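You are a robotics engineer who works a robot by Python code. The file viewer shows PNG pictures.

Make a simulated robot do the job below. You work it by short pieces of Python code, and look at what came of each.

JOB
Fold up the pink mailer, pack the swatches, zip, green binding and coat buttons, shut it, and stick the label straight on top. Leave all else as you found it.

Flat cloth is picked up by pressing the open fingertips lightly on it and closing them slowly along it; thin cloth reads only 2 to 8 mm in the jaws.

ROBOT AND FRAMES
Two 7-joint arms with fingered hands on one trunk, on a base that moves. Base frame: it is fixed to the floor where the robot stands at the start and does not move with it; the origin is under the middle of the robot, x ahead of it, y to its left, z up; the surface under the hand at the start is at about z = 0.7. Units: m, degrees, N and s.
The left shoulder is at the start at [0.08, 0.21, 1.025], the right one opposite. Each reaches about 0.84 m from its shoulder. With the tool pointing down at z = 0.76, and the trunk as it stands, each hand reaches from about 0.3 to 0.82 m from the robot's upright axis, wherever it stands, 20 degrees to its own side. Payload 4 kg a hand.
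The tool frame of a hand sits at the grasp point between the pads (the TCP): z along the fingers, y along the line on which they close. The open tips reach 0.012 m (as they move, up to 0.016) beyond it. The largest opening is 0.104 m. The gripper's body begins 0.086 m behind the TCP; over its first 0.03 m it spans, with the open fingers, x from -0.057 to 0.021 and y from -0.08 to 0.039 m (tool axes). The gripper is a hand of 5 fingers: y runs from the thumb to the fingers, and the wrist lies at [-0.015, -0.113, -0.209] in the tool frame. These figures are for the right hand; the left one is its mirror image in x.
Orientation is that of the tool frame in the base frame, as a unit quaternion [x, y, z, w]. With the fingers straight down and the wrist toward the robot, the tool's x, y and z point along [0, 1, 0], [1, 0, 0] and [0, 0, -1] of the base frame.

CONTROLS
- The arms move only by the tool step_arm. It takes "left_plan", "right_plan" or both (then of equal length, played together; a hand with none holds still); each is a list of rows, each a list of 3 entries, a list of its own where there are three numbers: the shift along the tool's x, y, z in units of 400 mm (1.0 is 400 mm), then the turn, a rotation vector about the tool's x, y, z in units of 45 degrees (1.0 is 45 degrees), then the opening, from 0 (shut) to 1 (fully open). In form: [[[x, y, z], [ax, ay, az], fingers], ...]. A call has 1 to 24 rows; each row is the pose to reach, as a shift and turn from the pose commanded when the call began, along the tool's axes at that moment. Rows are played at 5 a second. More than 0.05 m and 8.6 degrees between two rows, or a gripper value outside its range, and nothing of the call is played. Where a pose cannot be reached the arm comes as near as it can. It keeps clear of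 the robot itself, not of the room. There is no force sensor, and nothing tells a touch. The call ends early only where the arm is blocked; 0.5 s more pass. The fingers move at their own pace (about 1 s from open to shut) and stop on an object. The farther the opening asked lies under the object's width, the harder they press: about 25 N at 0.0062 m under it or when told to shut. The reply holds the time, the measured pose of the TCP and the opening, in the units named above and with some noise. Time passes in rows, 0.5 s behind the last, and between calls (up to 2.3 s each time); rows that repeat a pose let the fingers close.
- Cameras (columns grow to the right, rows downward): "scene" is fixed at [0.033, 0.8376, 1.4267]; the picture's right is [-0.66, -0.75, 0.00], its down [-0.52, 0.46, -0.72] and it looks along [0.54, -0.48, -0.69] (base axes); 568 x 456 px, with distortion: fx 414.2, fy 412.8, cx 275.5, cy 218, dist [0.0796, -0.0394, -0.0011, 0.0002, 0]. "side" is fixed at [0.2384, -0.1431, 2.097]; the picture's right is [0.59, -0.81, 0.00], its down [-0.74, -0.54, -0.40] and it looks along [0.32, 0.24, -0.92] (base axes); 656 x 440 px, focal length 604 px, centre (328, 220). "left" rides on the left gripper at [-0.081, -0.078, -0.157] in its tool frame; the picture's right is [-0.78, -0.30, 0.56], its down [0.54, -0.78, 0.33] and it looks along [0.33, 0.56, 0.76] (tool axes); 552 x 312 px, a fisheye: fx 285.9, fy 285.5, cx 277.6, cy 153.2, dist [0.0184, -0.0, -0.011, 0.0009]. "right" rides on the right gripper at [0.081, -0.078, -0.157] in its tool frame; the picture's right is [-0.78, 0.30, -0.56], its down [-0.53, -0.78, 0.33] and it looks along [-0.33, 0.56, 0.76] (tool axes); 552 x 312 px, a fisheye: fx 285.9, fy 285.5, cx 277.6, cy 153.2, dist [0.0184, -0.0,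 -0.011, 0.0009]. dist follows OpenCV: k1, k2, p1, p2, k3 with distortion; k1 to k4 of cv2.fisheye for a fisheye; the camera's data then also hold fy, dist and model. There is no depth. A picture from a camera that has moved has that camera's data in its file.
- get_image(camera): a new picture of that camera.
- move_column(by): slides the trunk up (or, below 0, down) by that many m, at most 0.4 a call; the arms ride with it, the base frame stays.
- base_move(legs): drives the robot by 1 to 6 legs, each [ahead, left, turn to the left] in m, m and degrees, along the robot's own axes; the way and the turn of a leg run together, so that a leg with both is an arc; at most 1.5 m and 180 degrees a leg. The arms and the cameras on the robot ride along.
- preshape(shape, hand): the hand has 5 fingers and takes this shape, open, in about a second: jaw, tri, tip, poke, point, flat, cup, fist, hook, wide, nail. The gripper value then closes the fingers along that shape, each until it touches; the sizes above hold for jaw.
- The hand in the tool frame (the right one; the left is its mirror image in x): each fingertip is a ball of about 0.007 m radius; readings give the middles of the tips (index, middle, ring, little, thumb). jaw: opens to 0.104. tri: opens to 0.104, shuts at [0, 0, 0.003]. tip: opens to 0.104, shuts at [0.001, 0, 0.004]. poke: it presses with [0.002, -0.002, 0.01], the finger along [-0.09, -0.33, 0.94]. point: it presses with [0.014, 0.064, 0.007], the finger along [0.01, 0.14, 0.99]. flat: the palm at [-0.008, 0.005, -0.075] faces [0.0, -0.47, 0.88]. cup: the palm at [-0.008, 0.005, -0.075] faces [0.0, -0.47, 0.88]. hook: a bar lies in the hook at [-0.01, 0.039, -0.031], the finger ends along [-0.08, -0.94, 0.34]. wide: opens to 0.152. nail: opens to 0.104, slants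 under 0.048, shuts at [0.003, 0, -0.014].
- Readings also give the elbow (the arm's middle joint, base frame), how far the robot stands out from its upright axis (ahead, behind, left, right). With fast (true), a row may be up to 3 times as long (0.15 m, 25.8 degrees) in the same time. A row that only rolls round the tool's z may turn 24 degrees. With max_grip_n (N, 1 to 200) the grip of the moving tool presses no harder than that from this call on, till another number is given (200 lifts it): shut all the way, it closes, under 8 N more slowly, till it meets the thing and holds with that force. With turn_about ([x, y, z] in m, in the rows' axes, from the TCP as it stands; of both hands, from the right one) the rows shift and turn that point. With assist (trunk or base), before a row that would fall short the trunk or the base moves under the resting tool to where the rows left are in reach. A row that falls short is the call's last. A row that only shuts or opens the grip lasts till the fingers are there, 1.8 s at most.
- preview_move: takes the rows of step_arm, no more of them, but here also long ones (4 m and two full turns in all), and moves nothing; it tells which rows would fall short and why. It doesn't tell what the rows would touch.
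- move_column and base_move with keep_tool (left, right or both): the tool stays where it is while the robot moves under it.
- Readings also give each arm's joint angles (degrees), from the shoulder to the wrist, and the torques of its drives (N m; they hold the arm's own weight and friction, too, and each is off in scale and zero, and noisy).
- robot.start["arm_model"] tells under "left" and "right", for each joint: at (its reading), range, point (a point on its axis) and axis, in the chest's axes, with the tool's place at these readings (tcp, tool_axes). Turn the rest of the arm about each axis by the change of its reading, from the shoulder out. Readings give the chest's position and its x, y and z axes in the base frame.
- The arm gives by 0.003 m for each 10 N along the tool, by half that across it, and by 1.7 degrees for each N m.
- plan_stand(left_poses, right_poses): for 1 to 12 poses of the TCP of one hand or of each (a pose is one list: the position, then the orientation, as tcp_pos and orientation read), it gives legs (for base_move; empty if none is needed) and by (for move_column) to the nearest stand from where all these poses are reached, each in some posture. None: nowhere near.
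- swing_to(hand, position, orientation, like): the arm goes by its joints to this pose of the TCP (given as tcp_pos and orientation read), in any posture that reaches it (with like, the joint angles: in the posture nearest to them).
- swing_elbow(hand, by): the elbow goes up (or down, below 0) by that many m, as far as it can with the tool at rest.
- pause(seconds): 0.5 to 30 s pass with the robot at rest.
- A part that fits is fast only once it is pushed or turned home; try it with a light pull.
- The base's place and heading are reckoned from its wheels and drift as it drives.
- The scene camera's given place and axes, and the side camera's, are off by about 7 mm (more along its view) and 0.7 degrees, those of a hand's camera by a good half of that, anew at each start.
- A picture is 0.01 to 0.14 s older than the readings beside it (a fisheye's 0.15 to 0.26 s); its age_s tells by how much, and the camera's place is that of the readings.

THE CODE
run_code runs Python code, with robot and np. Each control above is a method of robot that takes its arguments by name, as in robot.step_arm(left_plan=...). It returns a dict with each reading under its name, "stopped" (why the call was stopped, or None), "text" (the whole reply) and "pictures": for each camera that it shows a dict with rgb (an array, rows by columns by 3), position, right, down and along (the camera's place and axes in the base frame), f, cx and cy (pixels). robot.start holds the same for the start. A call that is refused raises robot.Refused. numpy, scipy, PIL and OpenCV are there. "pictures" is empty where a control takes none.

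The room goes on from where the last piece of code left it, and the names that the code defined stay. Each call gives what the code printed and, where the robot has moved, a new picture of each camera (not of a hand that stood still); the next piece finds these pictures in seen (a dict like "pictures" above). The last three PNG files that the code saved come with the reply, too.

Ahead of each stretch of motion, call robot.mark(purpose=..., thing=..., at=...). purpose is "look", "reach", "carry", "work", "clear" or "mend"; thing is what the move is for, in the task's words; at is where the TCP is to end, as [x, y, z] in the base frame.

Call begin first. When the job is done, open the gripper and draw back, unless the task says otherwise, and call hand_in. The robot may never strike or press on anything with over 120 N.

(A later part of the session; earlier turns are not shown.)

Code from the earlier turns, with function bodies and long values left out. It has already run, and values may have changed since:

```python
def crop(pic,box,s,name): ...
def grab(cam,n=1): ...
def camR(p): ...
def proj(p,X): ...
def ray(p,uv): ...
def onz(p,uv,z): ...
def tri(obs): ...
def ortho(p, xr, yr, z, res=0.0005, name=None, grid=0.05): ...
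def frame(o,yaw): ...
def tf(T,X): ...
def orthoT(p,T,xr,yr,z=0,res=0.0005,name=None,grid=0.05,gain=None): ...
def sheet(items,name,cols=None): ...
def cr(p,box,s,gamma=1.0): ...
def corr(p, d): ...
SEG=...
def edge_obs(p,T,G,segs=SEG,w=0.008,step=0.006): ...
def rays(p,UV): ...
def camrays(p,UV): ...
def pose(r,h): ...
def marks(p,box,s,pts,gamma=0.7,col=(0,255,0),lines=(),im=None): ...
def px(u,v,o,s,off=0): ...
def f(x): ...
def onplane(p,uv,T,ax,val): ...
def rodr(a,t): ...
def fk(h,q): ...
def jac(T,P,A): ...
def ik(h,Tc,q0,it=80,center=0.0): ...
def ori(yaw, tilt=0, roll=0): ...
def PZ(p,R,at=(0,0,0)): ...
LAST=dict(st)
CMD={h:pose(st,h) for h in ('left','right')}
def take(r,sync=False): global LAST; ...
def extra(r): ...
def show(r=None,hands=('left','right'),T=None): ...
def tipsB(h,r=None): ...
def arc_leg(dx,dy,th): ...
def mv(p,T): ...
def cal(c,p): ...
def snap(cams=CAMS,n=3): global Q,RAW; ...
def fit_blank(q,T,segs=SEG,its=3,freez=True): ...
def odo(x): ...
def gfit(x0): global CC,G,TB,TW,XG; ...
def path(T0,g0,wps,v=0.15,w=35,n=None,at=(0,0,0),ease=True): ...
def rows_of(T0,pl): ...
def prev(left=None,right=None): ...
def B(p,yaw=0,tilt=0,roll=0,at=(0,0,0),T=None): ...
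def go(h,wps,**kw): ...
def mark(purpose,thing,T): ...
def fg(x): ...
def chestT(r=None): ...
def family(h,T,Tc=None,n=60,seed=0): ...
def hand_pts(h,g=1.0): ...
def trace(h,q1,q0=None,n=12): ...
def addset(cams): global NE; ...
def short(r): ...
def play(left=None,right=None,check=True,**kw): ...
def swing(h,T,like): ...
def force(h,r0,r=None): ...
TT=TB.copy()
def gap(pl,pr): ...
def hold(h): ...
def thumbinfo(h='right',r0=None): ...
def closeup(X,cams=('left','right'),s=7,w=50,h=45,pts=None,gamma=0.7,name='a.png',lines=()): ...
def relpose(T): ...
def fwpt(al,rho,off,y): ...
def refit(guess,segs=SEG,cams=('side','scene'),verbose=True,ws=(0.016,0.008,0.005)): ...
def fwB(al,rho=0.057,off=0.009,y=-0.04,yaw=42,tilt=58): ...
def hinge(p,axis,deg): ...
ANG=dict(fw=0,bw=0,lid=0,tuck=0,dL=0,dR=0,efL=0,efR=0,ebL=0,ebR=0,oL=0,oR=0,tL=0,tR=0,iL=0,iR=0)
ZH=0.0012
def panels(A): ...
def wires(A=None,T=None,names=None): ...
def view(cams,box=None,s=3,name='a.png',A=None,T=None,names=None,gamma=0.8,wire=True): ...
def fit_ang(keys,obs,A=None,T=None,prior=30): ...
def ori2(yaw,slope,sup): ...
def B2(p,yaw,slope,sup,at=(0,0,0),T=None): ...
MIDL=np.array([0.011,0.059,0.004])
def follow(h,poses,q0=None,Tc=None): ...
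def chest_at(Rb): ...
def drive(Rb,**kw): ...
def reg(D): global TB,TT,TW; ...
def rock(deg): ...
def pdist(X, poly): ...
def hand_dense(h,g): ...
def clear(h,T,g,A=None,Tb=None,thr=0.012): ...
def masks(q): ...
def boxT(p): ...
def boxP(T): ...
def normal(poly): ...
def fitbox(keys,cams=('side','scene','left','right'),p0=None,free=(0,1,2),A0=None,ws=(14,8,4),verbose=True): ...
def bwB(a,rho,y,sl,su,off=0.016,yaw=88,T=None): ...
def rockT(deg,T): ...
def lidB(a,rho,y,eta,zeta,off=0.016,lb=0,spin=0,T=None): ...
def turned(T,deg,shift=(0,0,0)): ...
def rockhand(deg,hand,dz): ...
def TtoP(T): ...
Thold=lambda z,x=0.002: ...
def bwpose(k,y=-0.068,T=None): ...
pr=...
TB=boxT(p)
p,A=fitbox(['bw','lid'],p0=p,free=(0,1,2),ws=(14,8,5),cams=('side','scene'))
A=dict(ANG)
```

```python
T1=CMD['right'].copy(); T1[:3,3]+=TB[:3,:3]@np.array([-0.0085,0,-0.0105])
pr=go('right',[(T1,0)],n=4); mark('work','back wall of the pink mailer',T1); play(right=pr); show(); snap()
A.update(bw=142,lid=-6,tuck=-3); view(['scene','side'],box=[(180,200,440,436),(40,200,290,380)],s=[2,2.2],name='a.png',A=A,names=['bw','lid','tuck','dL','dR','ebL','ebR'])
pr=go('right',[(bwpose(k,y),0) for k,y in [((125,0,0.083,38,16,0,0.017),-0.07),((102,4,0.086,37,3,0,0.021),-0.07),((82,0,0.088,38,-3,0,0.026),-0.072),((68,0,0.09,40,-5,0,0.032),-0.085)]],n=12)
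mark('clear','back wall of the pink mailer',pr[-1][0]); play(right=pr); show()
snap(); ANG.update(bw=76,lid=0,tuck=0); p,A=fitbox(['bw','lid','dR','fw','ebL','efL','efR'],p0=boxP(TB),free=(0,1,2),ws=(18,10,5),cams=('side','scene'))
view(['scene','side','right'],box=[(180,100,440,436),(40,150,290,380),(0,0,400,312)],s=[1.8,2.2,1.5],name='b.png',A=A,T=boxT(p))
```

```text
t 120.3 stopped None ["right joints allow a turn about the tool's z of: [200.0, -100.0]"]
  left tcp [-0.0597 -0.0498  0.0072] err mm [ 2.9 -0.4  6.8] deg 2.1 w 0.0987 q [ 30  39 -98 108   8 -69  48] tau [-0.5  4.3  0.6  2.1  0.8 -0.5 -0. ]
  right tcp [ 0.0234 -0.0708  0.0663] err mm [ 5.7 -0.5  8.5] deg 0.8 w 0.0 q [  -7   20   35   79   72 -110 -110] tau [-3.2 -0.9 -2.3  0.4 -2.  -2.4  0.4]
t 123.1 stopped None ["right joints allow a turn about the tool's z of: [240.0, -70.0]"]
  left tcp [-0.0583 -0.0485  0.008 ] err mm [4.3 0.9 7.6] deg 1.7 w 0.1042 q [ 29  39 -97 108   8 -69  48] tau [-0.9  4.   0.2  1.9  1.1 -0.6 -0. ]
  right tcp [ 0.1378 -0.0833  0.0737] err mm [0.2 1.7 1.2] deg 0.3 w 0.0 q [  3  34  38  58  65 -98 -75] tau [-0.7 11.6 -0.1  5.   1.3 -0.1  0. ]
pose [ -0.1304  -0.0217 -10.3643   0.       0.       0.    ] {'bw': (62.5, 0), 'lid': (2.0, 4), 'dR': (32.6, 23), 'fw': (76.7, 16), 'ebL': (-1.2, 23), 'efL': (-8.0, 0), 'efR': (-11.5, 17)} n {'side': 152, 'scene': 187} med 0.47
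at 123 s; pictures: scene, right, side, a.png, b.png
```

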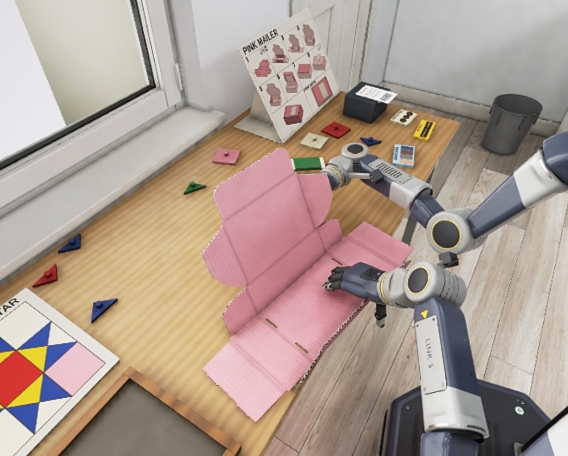

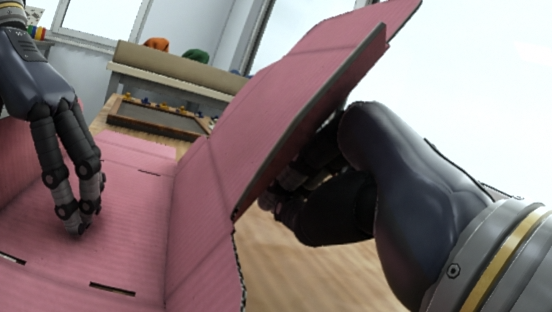

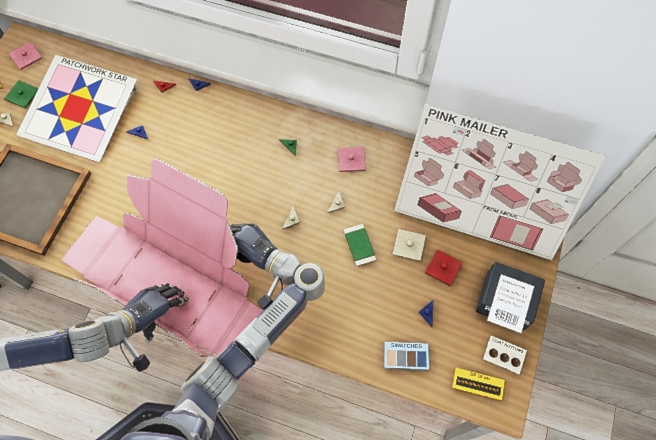

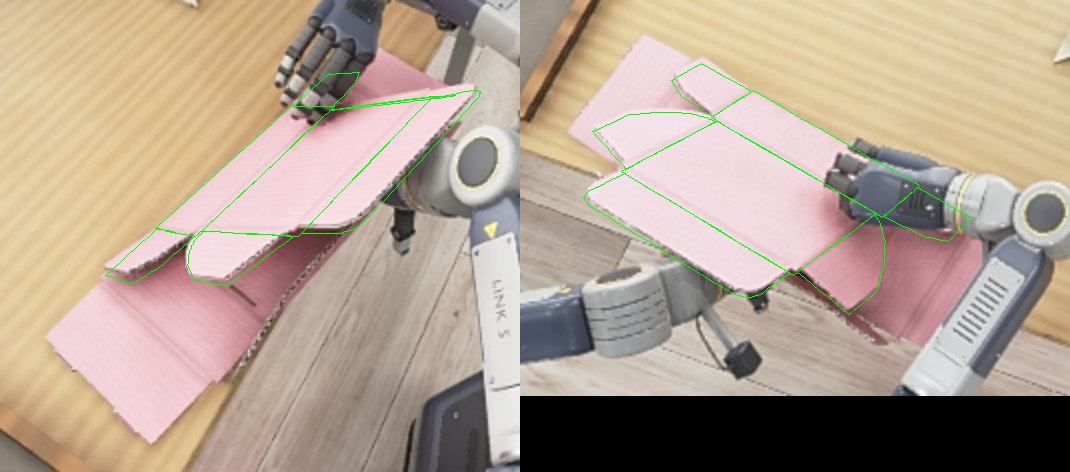

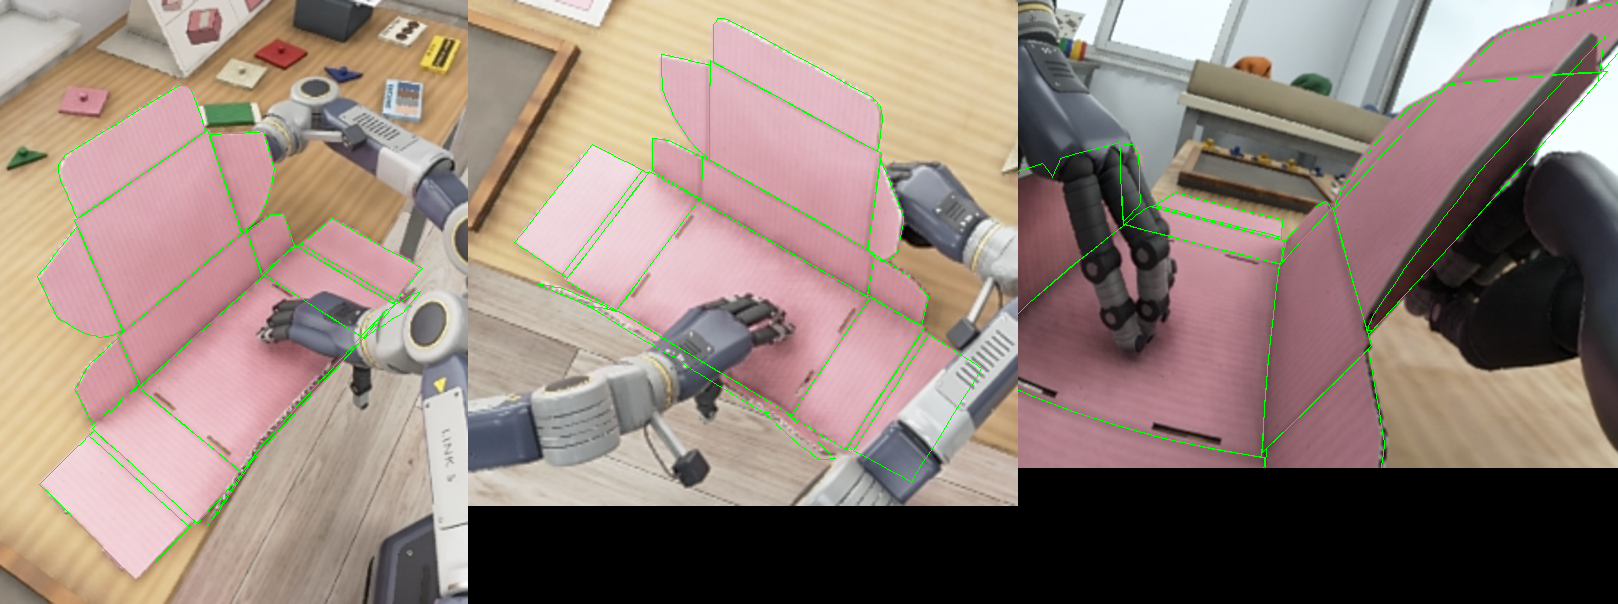

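```python
TB=boxT(p); ANG.update(A); print(clear('right',pose(LAST,'right'),0))
Th=B((-0.031,-0.022,0.003),-6,5,at=MIDL); print(clear('left',B((-0.031,-0.022,0.009),-6,5,at=MIDL),1))
def wallpose(a,rho,y,Rw,off):
    al=np.radians(a); return TB@PZ((0.0742+rho*np.cos(al)+off*np.sin(al),y,0.001+rho*np.sin(al)-off*np.cos(al)),Rw)
def lidR(a,eta,zeta):
    return TB[:3,:3].T@lidB(a,0.06,0,eta,zeta)[:3,:3]
SEQ=[(80,0,0.08,-0.07,lidR(80,38,-3),0.022),(100,0,0.072,-0.06,lidR(100,37,3),0.018),(120,0,0.066,-0.055,lidR(118,37,13),0.015),(138,-2,0.063,-0.055,lidR(126,37,19),0.014),(155,-24,0.061,-0.055,lidR(127,37,19),0.013)]
A=dict(ANG); Ts=[]
for a,lb,rho,y,Rw,off in SEQ:
    A.update(bw=a,lid=lb); T=wallpose(a,rho,y,Rw,off); Ts.append(T); print(a,tf(np.linalg.inv(TB),T[:3,3]).round(3),clear('right',T,0,A),clear('left',B((-0.029,-0.022,0.009),-6,5,at=MIDL),1,A,thr=0.008))
pr=go('right',[(T,0) for T in Ts],n=15); print(robot.preview_move(right_plan=rows_of(CMD['right'],pr))['text'].split('\n')[0]); q=follow('right',Ts)
```

```text
{'lid': (-5, '7-10'), 'dR': (-5, '7-10')}
{'floor': (-2, '1'), 'fw': (-1, '10-12'), 'table': (2, '1')}
80 [ 0.11  -0.07   0.076] {'bw': (7, '5'), 'lid': (-5, '7-10'), 'dR': (-5, '7-10'), 'ebR': (8, '5')} {'floor': (-2, '1'), 'fw': (-1, '10-12'), 'table': (2, '1')}
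100 [ 0.079 -0.06   0.075] {'bw': (3, '0'), 'lid': (-3, '10'), 'dR': (-3, '10'), 'ebR': (5, '5-6')} {'floor': (-2, '1'), 'fw': (-1, '10-12'), 'table': (2, '1')}
120 [ 0.054 -0.055  0.066] {'bw': (-1, '0'), 'lid': (-1, '0'), 'dR': (9, '10'), 'ebR': (10, '5-6')} {'floor': (-2, '1'), 'fw': (-1, '10-12'), 'table': (2, '1')}
138 [ 0.037 -0.055  0.054] {'bw': (-1, '0'), 'lid': (-1, '0')} {'floor': (-2, '1'), 'fw': (-1, '10-12'), 'table': (2, '1')}
155 [ 0.024 -0.055  0.039] {'bw': (-1, '4'), 'lid': (0, '0'), 'ebR': (10, '5-6')} {'floor': (-2, '1'), 'fw': (-1, '10-12'), 'lid': (3, '8'), 'tuck': (4, '12'), 'table': (2, '1')}
every row is in reach
[ -3.  28.  40.  66.  71. -97. -83.] 0.0001 elbow [ 0.2  -0.19 -0.27]
[ -7.  23.  39.  72.  75. -98. -98.] 0.0000 elbow [ 0.18 -0.19 -0.28]
[  -7.   22.   36.   74.   73. -103. -109.] 0.0001 elbow [ 0.18 -0.19 -0.28]
[  -7.   21.   34.   75.   71. -105. -113.] 0.0000 elbow [ 0.17 -0.19 -0.29]
[  -9.   18.   34.   76.   72. -103. -116.] 0.0000 elbow [ 0.15 -0.19 -0.29]
at 123 s; pictures: scene, side
```

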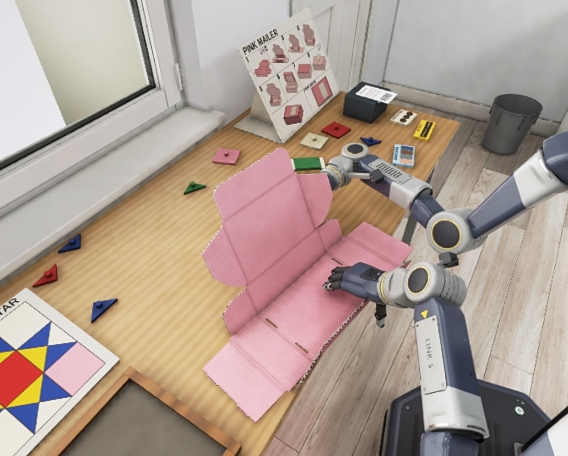

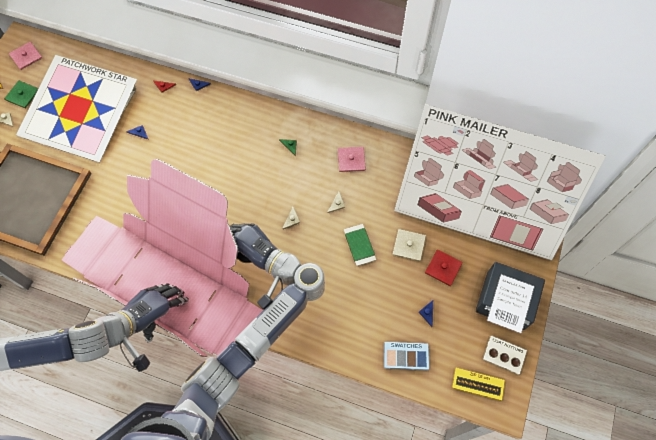

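```python
Th=B((-0.031,-0.022,0.002),-6,2,at=MIDL)
pl=go('left',[(B((-0.003,-0.043,0.016),-6,3,at=MIDL),1),(B((-0.028,-0.024,0.016),-6,2,at=MIDL),1),(Th,1)],n=7,at=MIDL)
pr=[(CMD['right'],0)]*6+go('right',[(T,0) for T in Ts[:4]],n=12)
mark('work','back wall of the pink mailer',pr[-1][0]); play(pl,pr); show(); print(tipsB('left')[:3])
snap(); A=dict(ANG); A.update(bw=135,lid=0); p,A=fitbox([],p0=boxP(TB),free=(0,1,2),A0=A,ws=(8,5),cams=('side','scene'))
view(['scene','side','right'],box=[(180,200,440,436),(40,200,290,380),(0,0,400,312)],s=[2,2.2,1.5],name='a.png',A=A,T=boxT(p))
```

```text
t 127.1 stopped None ["left joints allow a turn about the tool's z of: [220.0, -60.0]", "right joints allow a turn about the tool's z of: [90.0, -90.0]"]
  left tcp [-0.0887 -0.0282  0.0084] err mm [ 2.2 -1.4  4.4] deg 1.4 w 0.1037 q [  38   38 -103  114    8  -73   48] tau [-0.4  5.3  1.7  2.4  0.2 -0.2  0. ]
  right tcp [ 0.0379 -0.0534  0.0548] err mm [1.2 1.6 1.2] deg 0.3 w 0.0 q [  -7   21   33   76   72 -105 -112] tau [-0.2  6.9 -0.4  3.7  0.4 -0.7  0.1]
[[-0.0305 -0.0402  0.0091]
 [-0.0279 -0.0237  0.0087]
 [-0.0274 -0.007   0.0119]]
pose [ -0.132   -0.0198 -10.8255   0.       0.       0.    ] {} n {'side': 107, 'scene': 169} med 0.54
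at 127 s; pictures: scene, right, left, side, a.png
```

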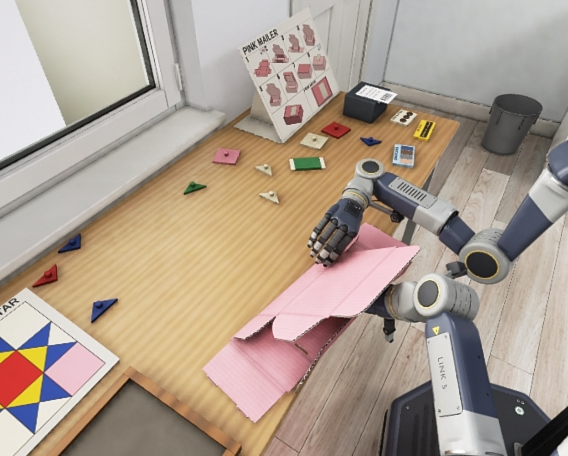

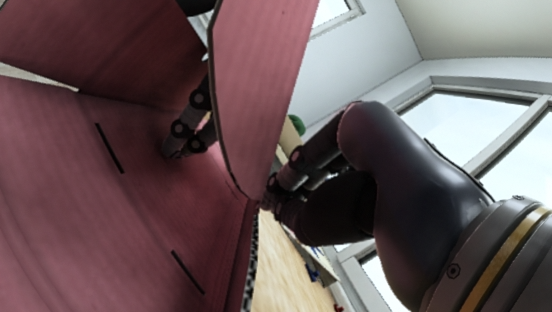

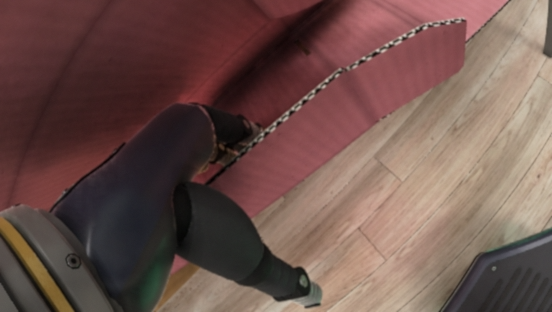

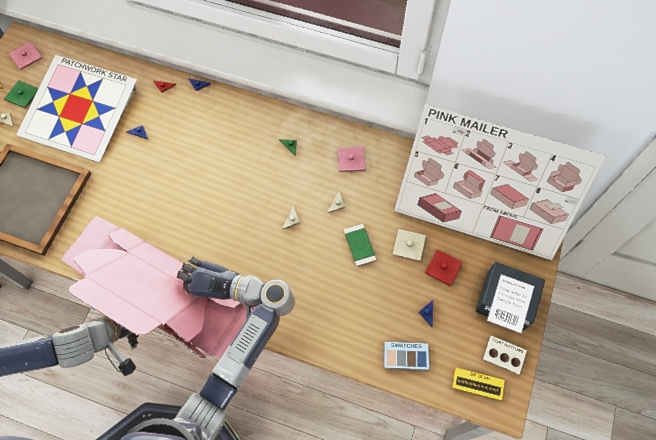

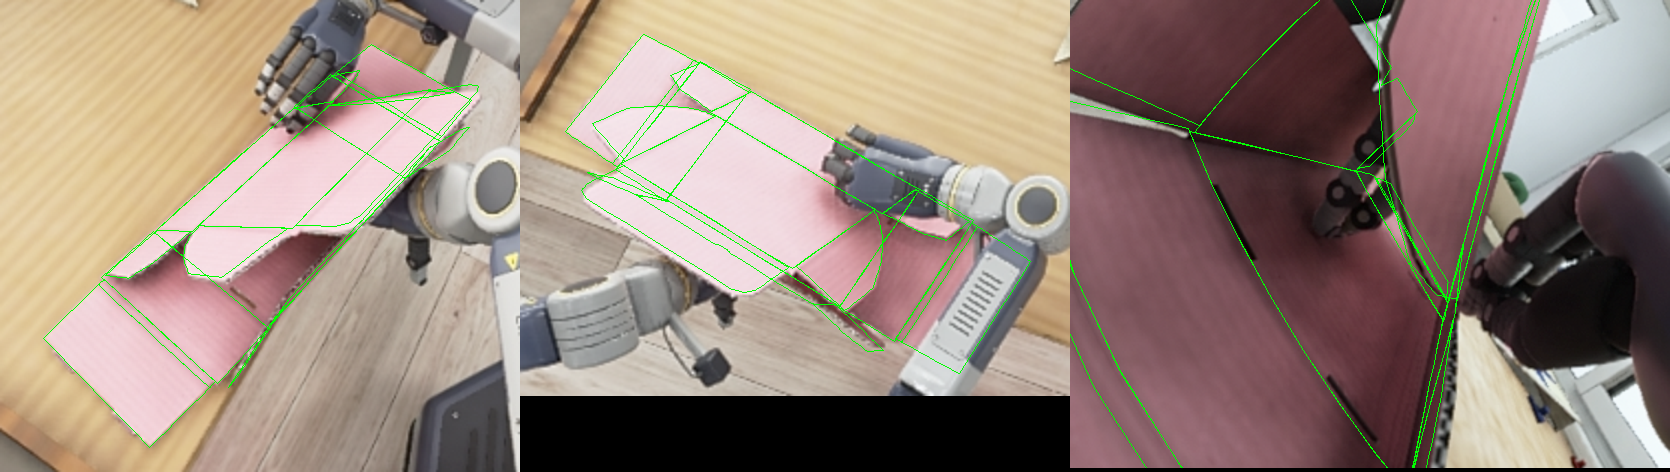

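```python
r1=LAST; pr=go('right',[(wallpose(147,0.062,-0.055,SEQ[4][4],0.0135),0),(Ts[4],0)],n=5)
mark('work','back wall of the pink mailer',pr[-1][0]); play(right=pr); show(); print(force('right',r1),force('left',r1))
snap(); A.update(bw=148,lid=-10)
view(['scene','side','right'],box=[(180,200,440,436),(40,200,290,380),(0,0,400,312)],s=[2,2.2,1.5],name='a.png',A=A,T=boxT(p),names=['bw','lid','tuck','dL','dR','ebL','ebR','iL','iR'])
```

```text
t 128.5 stopped None ["right joints allow a turn about the tool's z of: [90.0, -90.0]"]
  left tcp [-0.0887 -0.0275  0.0116] err mm [ 2.2 -0.7  7.6] deg 1.8 w 0.1039 q [  38   38 -103  114    8  -73   48] tau [ 0.1  4.5  1.2  2.1  0.1 -0.1  0. ]
  right tcp [ 0.0307 -0.0544  0.0468] err mm [6.3 0.6 8.2] deg 1.4 w 0.0 q [  -8   18   33   77   73 -103 -115] tau [-3.7 -2.6 -2.7 -0.5 -2.5 -2.9  0.5]
[-10.3   1.5 -14.7] [ 1.3 -0.7 -1.8]
at 128 s; pictures: scene, right, side, a.png
```

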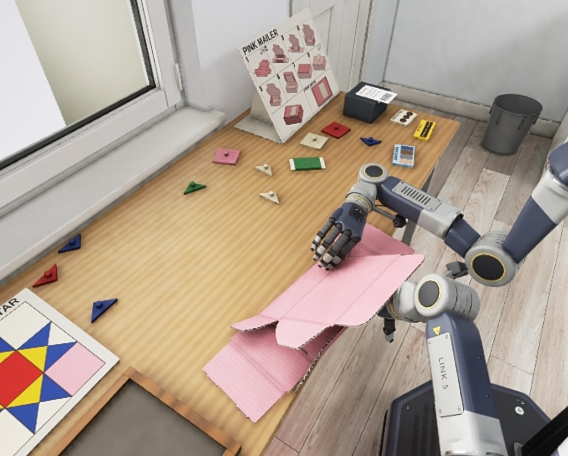

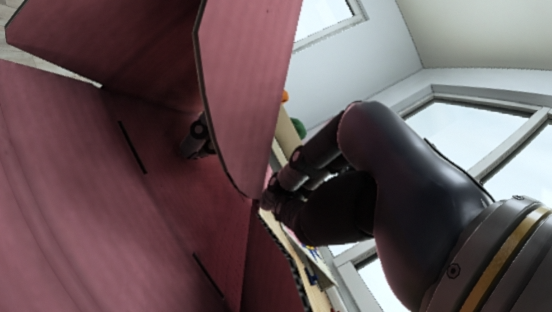

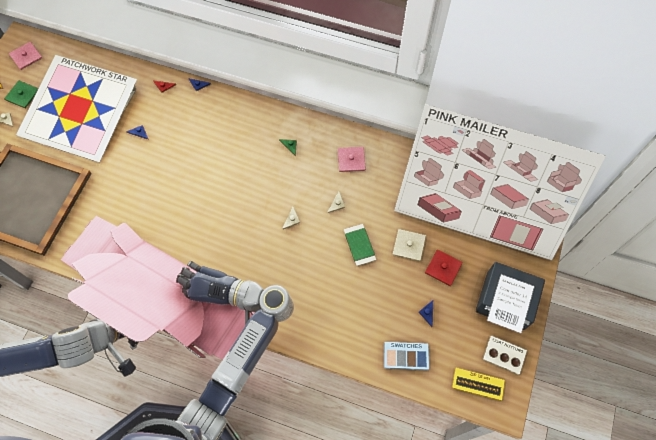

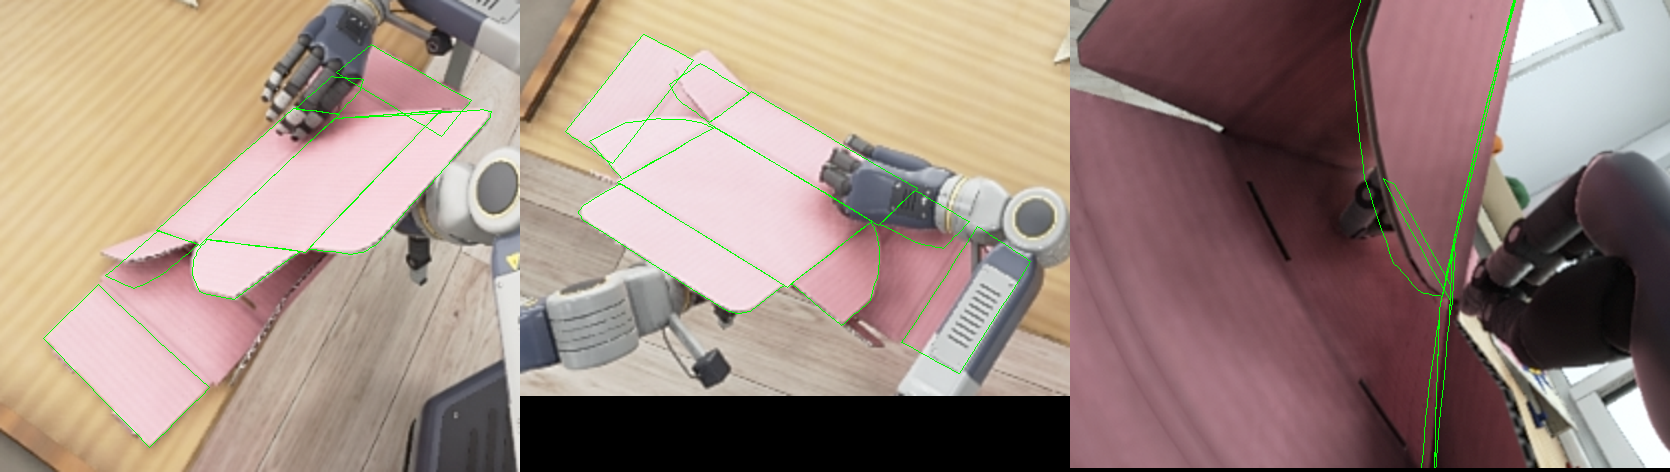

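```python
def hand_pts(h,g=1.0):
    w=0.007+0.052*g
    pts=np.array([[0.006,w,0.003,.007],[-0.011,w,0.004,.007],[-0.028,w,0,.007],[-0.043,w,-0.013-0.006*g,.007],[0,-w-0.001,0.002,.008],[0,-0.55*w-0.022,-0.028,.011],[0,-0.045,-0.08,.017],
      [0.007,0.022+0.4*w,-0.036,.0095],[-0.013,0.035+0.45*w,-0.04,.010],[-0.045,0.03+0.4*w,-0.045,.010],[0.007,0.02,-0.075,.014],[-0.042,0.02,-0.08,.015],[-0.015,-0.02,-0.11,.03],[-0.015,-0.065,-0.15,.035],[-0.015,-0.113,-0.209,.052],[0.087,-0.087,-0.17,.028]])
    if h=='left': pts[:,0]*=-1
    return pts
TB=boxT(p)
rel=[(wallpose(135,0.063,-0.055,lidR(124,37,18),0.016),0),(wallpose(110,0.068,-0.057,lidR(108,37,8),0.019),0),(wallpose(85,0.07,-0.062,lidR(85,40,-2),0.026),0),(wallpose(70,0.068,-0.085,lidR(72,42,-4),0.034),0),(B((0.135,-0.16,0.05),60,35,-8),0),(B((0.122,-0.175,0.04),42,18,0),0)]
pr=go('right',rel,n=20)
A=dict(ANG); A.update(bw=72,lid=0,ebR=-8); print([clear('right',t[0],0,A,thr=0.006) for t in pr[10::2]])
GH=0.45; ThL=B((-0.012,0.052,0.0075),-70,-3)
pl=[(CMD['left'],1)]*9+go('left',[(B((-0.09,-0.02,0.06),-10,2),1),(B((-0.07,0.015,0.105),-35,0),0.7),(B((-0.015,0.05,0.085),-62,-2),GH),(B((-0.012,0.052,0.03),-70,-3),GH),(ThL,GH)],n=15)
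print([clear('left',t[0],t[1],A,thr=0.006) for t in pl[10::2]+pl[-1:]]); print(gap(pl,pr))
mark('reach','right rear ear of the pink mailer',pr[-1][0]); play(pl,pr); show(); print(tipsB('left'))
snap(); ANG.update(bw=72,lid=0,ebL=-8,ebR=-8); p,A=fitbox(['bw','lid','dR','fw','ebL','ebR','efL','efR'],p0=boxP(TB),free=(0,1,2),ws=(14,8,5),cams=('side','scene'))
view(['scene','side','left'],box=[(180,100,440,436),(40,150,290,380),(150,0,552,312)],s=[1.8,2.2,1.5],name='a.png',A=A,T=boxT(p))
```

```text
[{}, {}, {}, {'ebR': (6, '4-5')}, {'ebR': (1, '4-5')}]
[{}, {}, {}, {}, {}, {}, {}, {'floor': (-8, '1'), 'table': (-4, '1')}]
(np.float64(0.048), 0, 8, 0)
t 133.8 stopped None ["left joints allow a turn about the tool's z of: [120.0, -140.0]", "right joints allow a turn about the tool's z of: [240.0, -190.0]"]
  left tcp [-0.0095  0.051   0.0133] err mm [ 2.5 -1.   5.8] deg 1.1 w 0.0464 q [ 28  58 -79  75  85 -69 -56] tau [ 0.1  8.2  1.   1.1 -1.2 -0.1 -0.2]
  right tcp [ 0.1234 -0.1754  0.0409] err mm [ 1.4 -0.4  0.9] deg 0.1 w 0.0 q [-15   8  38 106  31 -70 -41] tau [-0.2  6.5  0.1  5.3  0.6  0.7  0. ]
[[-0.0053  0.0217  0.0087]
 [ 0.011   0.027   0.0092]
 [ 0.0267  0.0308  0.0128]
 [ 0.0419  0.0342  0.0252]
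 [-0.02    0.0805  0.0123]]
pose [ -0.133   -0.02   -10.9322   0.       0.       0.    ] {'bw': (70.2, 0), 'lid': (-0.6, 4), 'dR': (32.4, 24), 'fw': (74.5, 0), 'ebL': (-7.0, 21), 'ebR': (-8.2, 8), 'efL': (-8.0, 0), 'efR': (-7.6, 8)} n {'side': 109, 'scene': 167} med 0.37
at 134 s; pictures: scene, right, left, side, a.png
```

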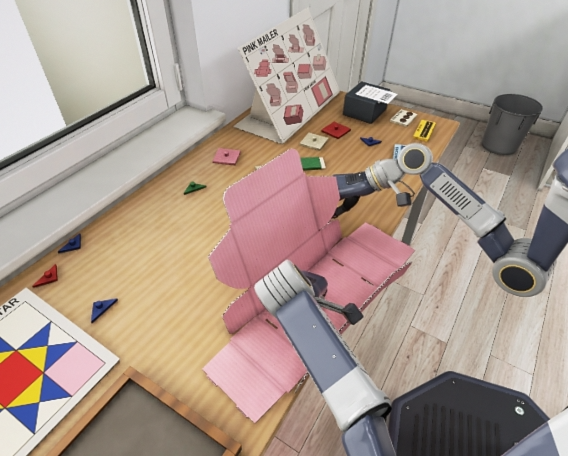

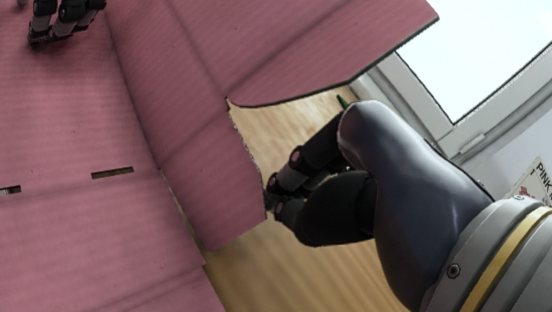

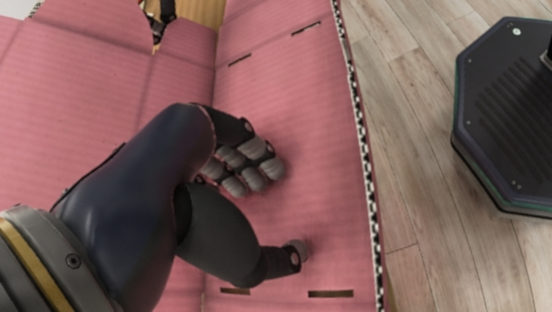

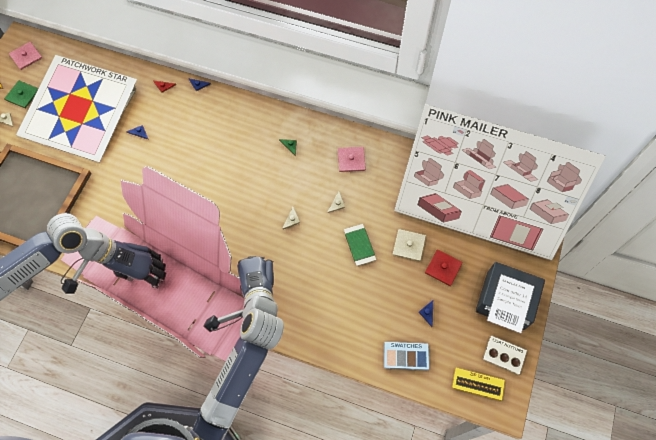

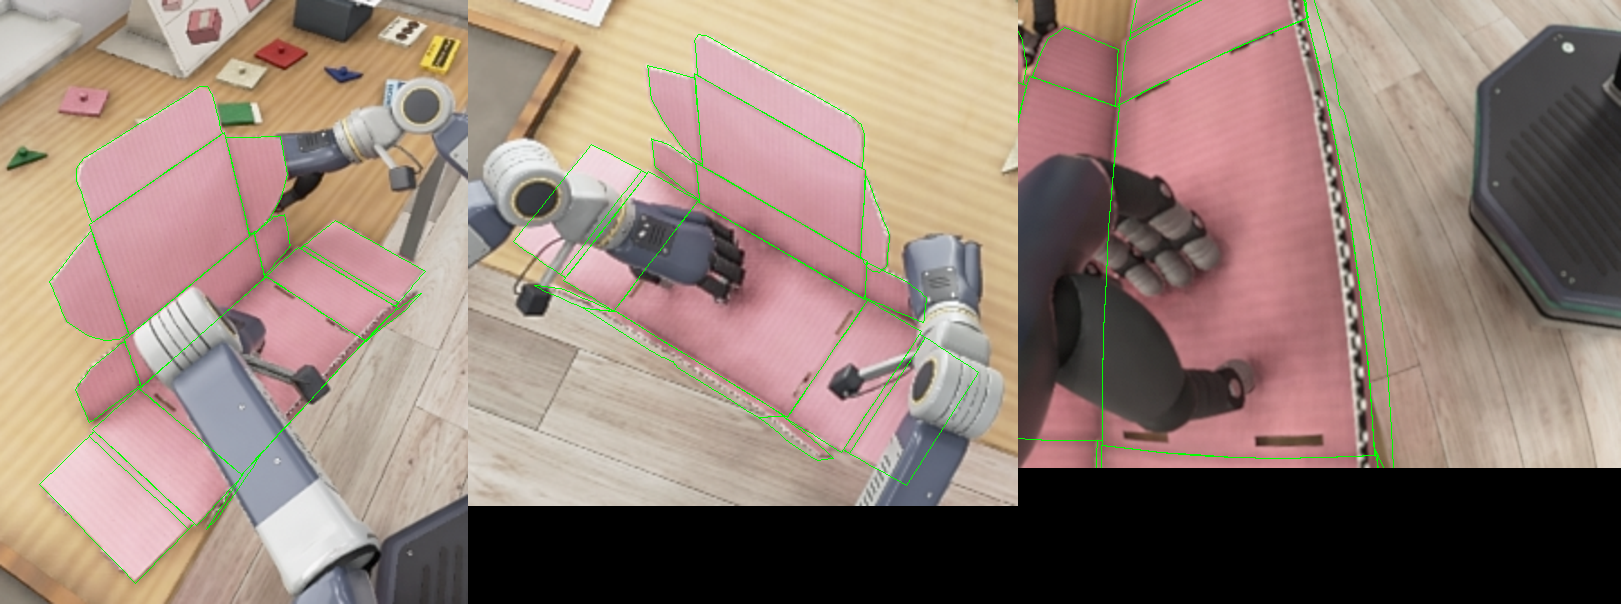

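```python
TB=boxT(p); ANG.update(A); ANG['fw']=80
def pan_d(h,T,g,A,name):
    pp,nm=hand_dense(h,g); X=tf(np.linalg.inv(TB)@T,pp[:,:3]); d=pdist(X,panels(A)[name][1])-pp[:,3]-0.0015; i=d.argmin(); return d[i],nm[i]
def earpose(h,name,th,wall,R,g=0.0,r=0.052,s=0.034,at=(0,0,0),back=0.0):
    """the hand, turned as R (box axes), just touching the ear's outer face"""
    A=dict(ANG); A[name]=th; fr=name[1]=='f'; A['fw' if fr else 'bw']=wall; sy=1 if name[2]=='L' else -1; sx=-1 if fr else 1
    M=panels(A)[name][0]; p0=tf(M,[sx*(0.0742+s),sy*(0.1128+r),ZH]); m=-M[:3,2]
    off=0.06
    for i in range(40):
        T=TB@PZ(p0+m*off,R,at); d,nm=pan_d(h,T,g,A,name)
        if d<0.0003: break
        off-=max(d*0.8,0.0003)
    T=TB@PZ(p0+m*(off+back),R,at); return T,A,nm
EB=[(10,73,42,18),(40,77,38,16),(70,75,32,14),(100,70,26,13),(125,66,20,13),(150,62,15,14)]
Ts=[]
for th,wl,yw,tl in EB:
    T,A_,nm=earpose('right','ebR',th,wl,ori(yw,tl)); Ts.append(T); print(th,nm,tf(np.linalg.inv(TB),T[:3,3]).round(3),clear('right',T,0,A_,thr=0.01),gap(hold('left'),[(T,0)])[0])
A_=0.0742
```

```text
10 5 [ 0.108 -0.17   0.026] {'ebR': (0, '5')} 0.172
40 0-7 [ 0.064 -0.165  0.039] {'dR': (3, '8-10'), 'ebR': (0, '0-7')} 0.152
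70 0-7 [ 0.043 -0.151  0.045] {'dR': (3, '8'), 'ebR': (0, '0-7')} 0.136
100 0-7 [ 0.034 -0.125  0.052] {'dR': (8, '9'), 'ebR': (0, '0-7')} 0.11
125 0 [ 0.04  -0.098  0.054] {'dR': (9, '9'), 'ebR': (0, '0')} 0.086
150 0 [ 0.054 -0.076  0.05 ] {'ebR': (0, '0')} 0.069
at 134 s; pictures: none, as the robot has not moved
```

```python
T,_,_=earpose('right','ebR',158,61,ori(13,15)); Ts[-1]=T
pr=go('right',[(T,0) for T in Ts],n=17); r1=LAST
mark('work','right rear ear of the pink mailer',pr[-1][0]); play(right=pr); show()
snap(); ANG.update(ebR=150,bw=63); p,A=fitbox(['bw','lid'],p0=boxP(TB),free=(0,1,2),ws=(14,8,5),cams=('side','scene'))
view(['scene','right','left'],box=[(260,170,420,330),(100,40,400,312),(150,0,400,200)],s=[3,1.8,2.2],name='a.png',A=A,T=boxT(p),names=['bw','ebR','floor','oR'])
```

```text
t 137.7 stopped None ["right joints allow a turn about the tool's z of: [180.0, -250.0]"]
  left tcp [-0.0086  0.052   0.0145] err mm [ 2.6 -0.3  7. ] deg 1.3 w 0.0473 q [ 28  58 -79  75  85 -69 -56] tau [-0.9  7.8 -0.1  1.9 -0.9 -0.6 -0.1]
  right tcp [ 0.0596 -0.0699  0.0484] err mm [-0.5  0.9  0.5] deg 0.3 w 0.0 q [-34   6  10 110 -29 -71  32] tau [-0.2  6.1  0.2  5.4 -0.5  1.  -0. ]
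pose [ -0.1327  -0.0202 -10.9091   0.       0.       0.    ] {'bw': (53.0, 11), 'lid': (-2.1, 3)} n {'side': 137, 'scene': 170} med 0.65
at 139 s; pictures: scene, right, side, a.png
```

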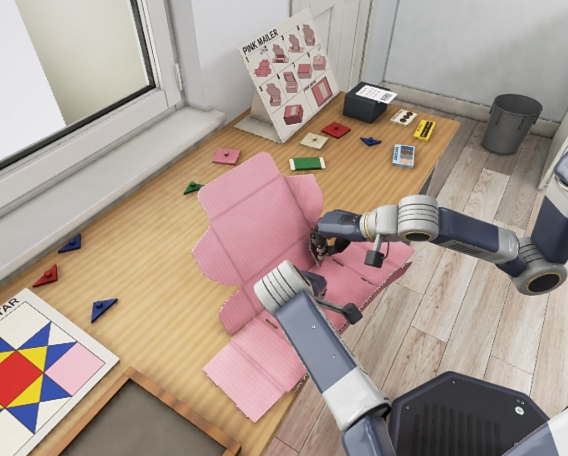

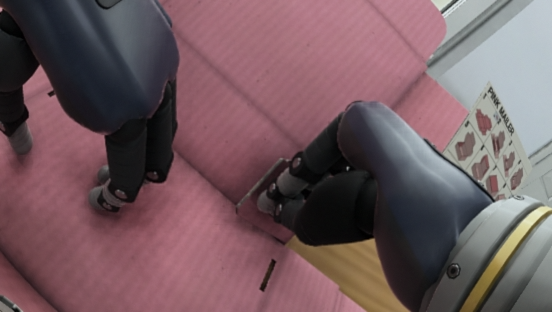

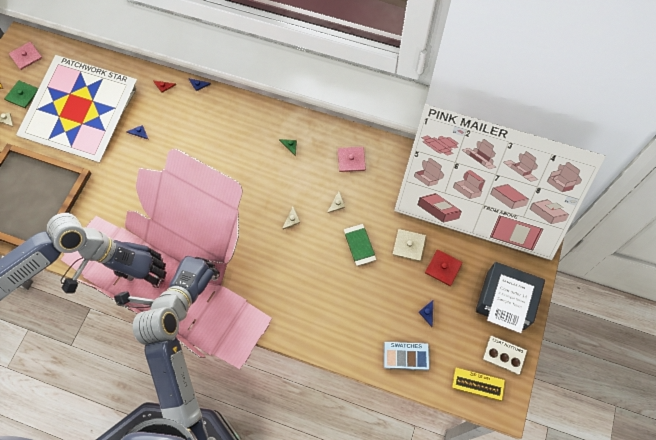

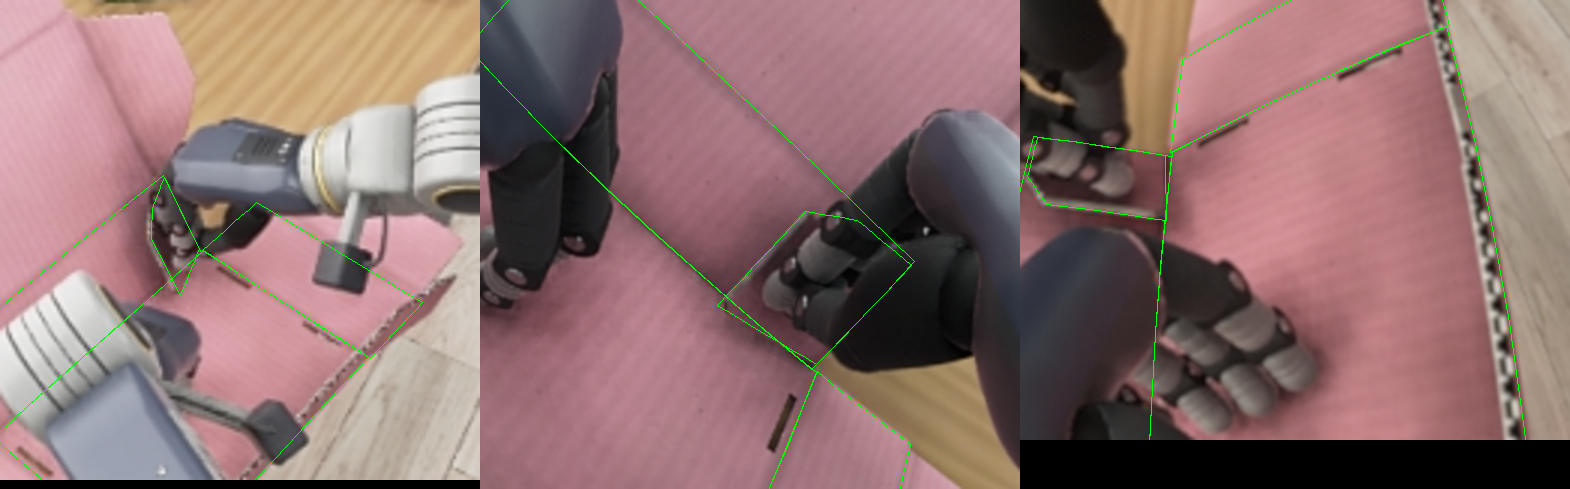

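```python
ANG.update(ebR=80,bw=69,lid=0)
rel=[(earpose('right','ebR',th,wl,ori(yw,tl),back=bk)[0],0) for th,wl,yw,tl,bk in [(125,62,22,14,0.002),(98,67,32,16,0.004),(76,70,45,18,0.01)]]
EF=[(5,84,75,28,-15),(35,88,78,27,-12),(65,85,82,25,-6),(95,80,86,22,0),(125,74,92,16,3),(158,67,98,10,5)]
Tf=[]
for th,wl,yw,tl,rl in EF:
    T,A2,nm=earpose('right','efR',th,wl,ori(yw,tl,rl),r=0.054,s=0.03); Tf.append(T); print(th,nm,tf(np.linalg.inv(TB),T[:3,3]).round(3),clear('right',T,0,A2,thr=0.01),gap(hold('left'),[(T,0)])[0])
T0,A2,nm=earpose('right','efR',-9,80,ori(73,28,-15),r=0.054,s=0.03,back=0.008); print(tf(np.linalg.inv(TB),T0[:3,3]))
via=[(B((-0.04,-0.185,0.088),60,24,-8),0),(B((-0.125,-0.18,0.085),70,28,-15),0),(T0,0)]
pr=go('right',rel+via,n=19); print([clear('right',t[0],0,thr=0.005) for t in pr[8:]])
pr2=path(T0,0,[(T,0) for T in Tf],n=16)
print(robot.preview_move(right_plan=rows_of(CMD['right'],(pr+pr2)[::2]+pr2[-1:]))['text'].split('\n')[0]); q=follow('right',[t[0] for t in (pr+pr2)[::4]])
```

```text
5 3 [-0.119 -0.171  0.027] {'efR': (0, '3')} 0.188
35 2-9 [-0.073 -0.177  0.031] {'efR': (0, '2-9')} 0.174
65 1-8 [-0.039 -0.16   0.034] {'efR': (0, '1-8')} 0.146
95 1-8 [-0.025 -0.129  0.04 ] {'efR': (0, '1-8'), 'ebR': (-4, '3-9')} 0.11
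125 0-7 [-0.03  -0.097  0.045] {'efR': (0, '0-7')} 0.075
158 0 [-0.052 -0.069  0.043] {'efR': (0, '0')} 0.042
[-0.1447 -0.157   0.0192]
[{}, {}, {}, {}, {}, {}, {}, {}, {}, {}, {}]
every row is in reach
[-33.   3.  12. 114. -24. -71.  27.] 0.0000 elbow [ 0.07 -0.21 -0.3 ]
[-24.  -8.  22. 122.   8. -61.  -6.] 0.0000 elbow [ 0.02 -0.23 -0.29]
[-20. -15.  37. 125.  44. -65. -42.] 0.0000 elbow [-0.01 -0.23 -0.29]
[-18. -46.  30. 138.  68. -48. -66.] 0.0000 elbow [-0.14 -0.27 -0.2 ]
[-17. -58.  19. 135.  81. -37. -92.] 0.0000 elbow [-0.18 -0.29 -0.14]
[-21. -52.  22. 127.  84. -39. -96.] 0.0001 elbow [-0.15 -0.29 -0.17]
[-33. -38.  42. 121.  82. -55. -82.] 0.0000 elbow [-0.09 -0.31 -0.23]
[-66.  -8.  82. 110.  64. -87. -67.] 0.0001 elbow [ 0.04 -0.24 -0.3 ]
[-107.  -36.   93.  106.   75.  -69.  -45.] 0.0133 elbow [ 0.11 -0.39 -0.24]
at 141 s; pictures: scene, side
```

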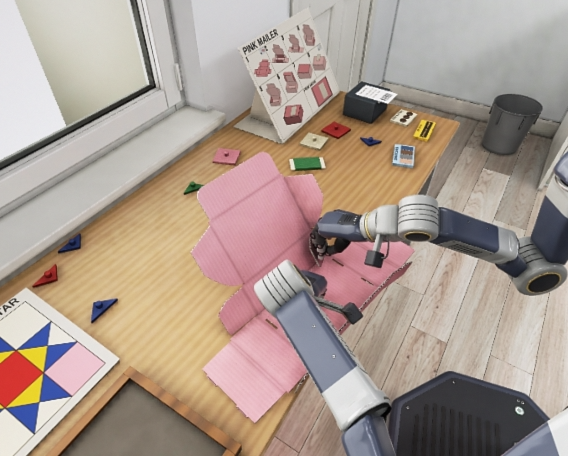

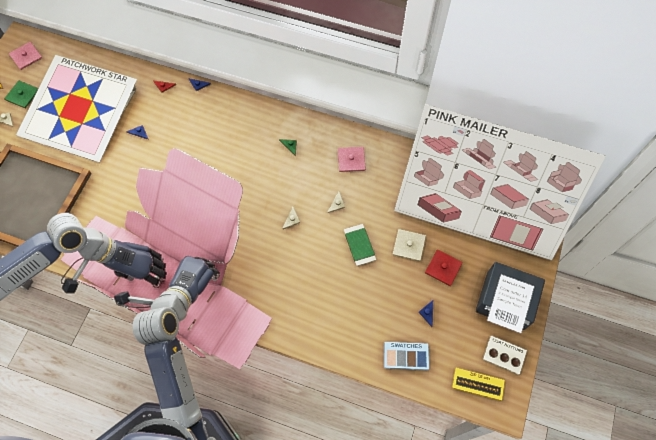

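```python
pr=go('right',rel+[(B((-0.03,-0.185,0.092),55,22,-5),0)],n=11)
pl=[(CMD['left'],GH)]*7+go('left',[(B((-0.012,0.052,0.02),-70,-3),GH)],n=3)
mark('clear','right rear ear of the pink mailer',pr[-1][0]); play(pl,pr)
mark('reach','right front ear of the pink mailer',T0)
Rb=TT@frame([-0.625,0.02,0],-4); Rb[2,3]=0; keep={h:CMD[h].copy() for h in CMD}
drive(Rb,keep_tool='both'); print({h:((CMD[h][:3,3]-keep[h][:3,3])*1e3).round(1) for h in CMD}); show()
snap(n=4); ANG.update(ebR=80,bw=68); p,A=fitbox(['bw','lid','ebR','fw','efR'],p0=boxP(TB),free=(0,1,2),ws=(14,8,5),cams=('side','scene')); TB=boxT(p); ANG.update(A)
FL2=[s_ for s_ in SEG if s_[2] in('yi','xi','b','ys','yo')]
for cams in (('side','scene'),('left',),('right',)): refit(TB,FL2,cams=cams,ws=(0.01,0.006))
view(['scene','right','left'],box=[(260,170,420,330),(0,0,400,312),(150,0,450,312)],s=[3,1.7,1.7],name='a.png')
```

```text
[-0.1302, 0.3248, 12.5] []
{'left': array([ 1.8, -4.1,  0.9]), 'right': array([-0.4, -3.9,  0.8])}
t 147.5 stopped None []
  left tcp [-0.0106  0.0477  0.0209] err mm [0. 0. 0.] deg 0.0 w 0.0473 q [ 35  58 -82  83  77 -64 -36] tau [-0.  11.4  5.4  3.9  0.4  0.6 -0. ]
  right tcp [-0.0308 -0.1888  0.0928] err mm [0. 0. 0.] deg 0.0 w 0.0 q [-20  11  50 114  49 -97 -64] tau [-0.1  5.5 -0.   4.7  0.9  0.5  0.1]
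pose [ -0.1326  -0.0199 -10.7897   0.       0.       0.    ] {'bw': (51.1, 7), 'lid': (23.8, 0), 'ebR': (84.3, 17), 'fw': (82.3, 0), 'efR': (-14.1, 11)} n {'side': 102, 'scene': 120} med 0.68
('side', 'scene') X -0.1319 Y -0.0197 yaw -10.71 n 116 med 0.82
('left',) X -0.1422 Y -0.0290 yaw -8.48 n 28 med 0.66
('right',) X -0.1334 Y -0.0276 yaw -11.37 n 50 med 0.36
at 147 s; pictures: scene, right, left, side, a.png
```

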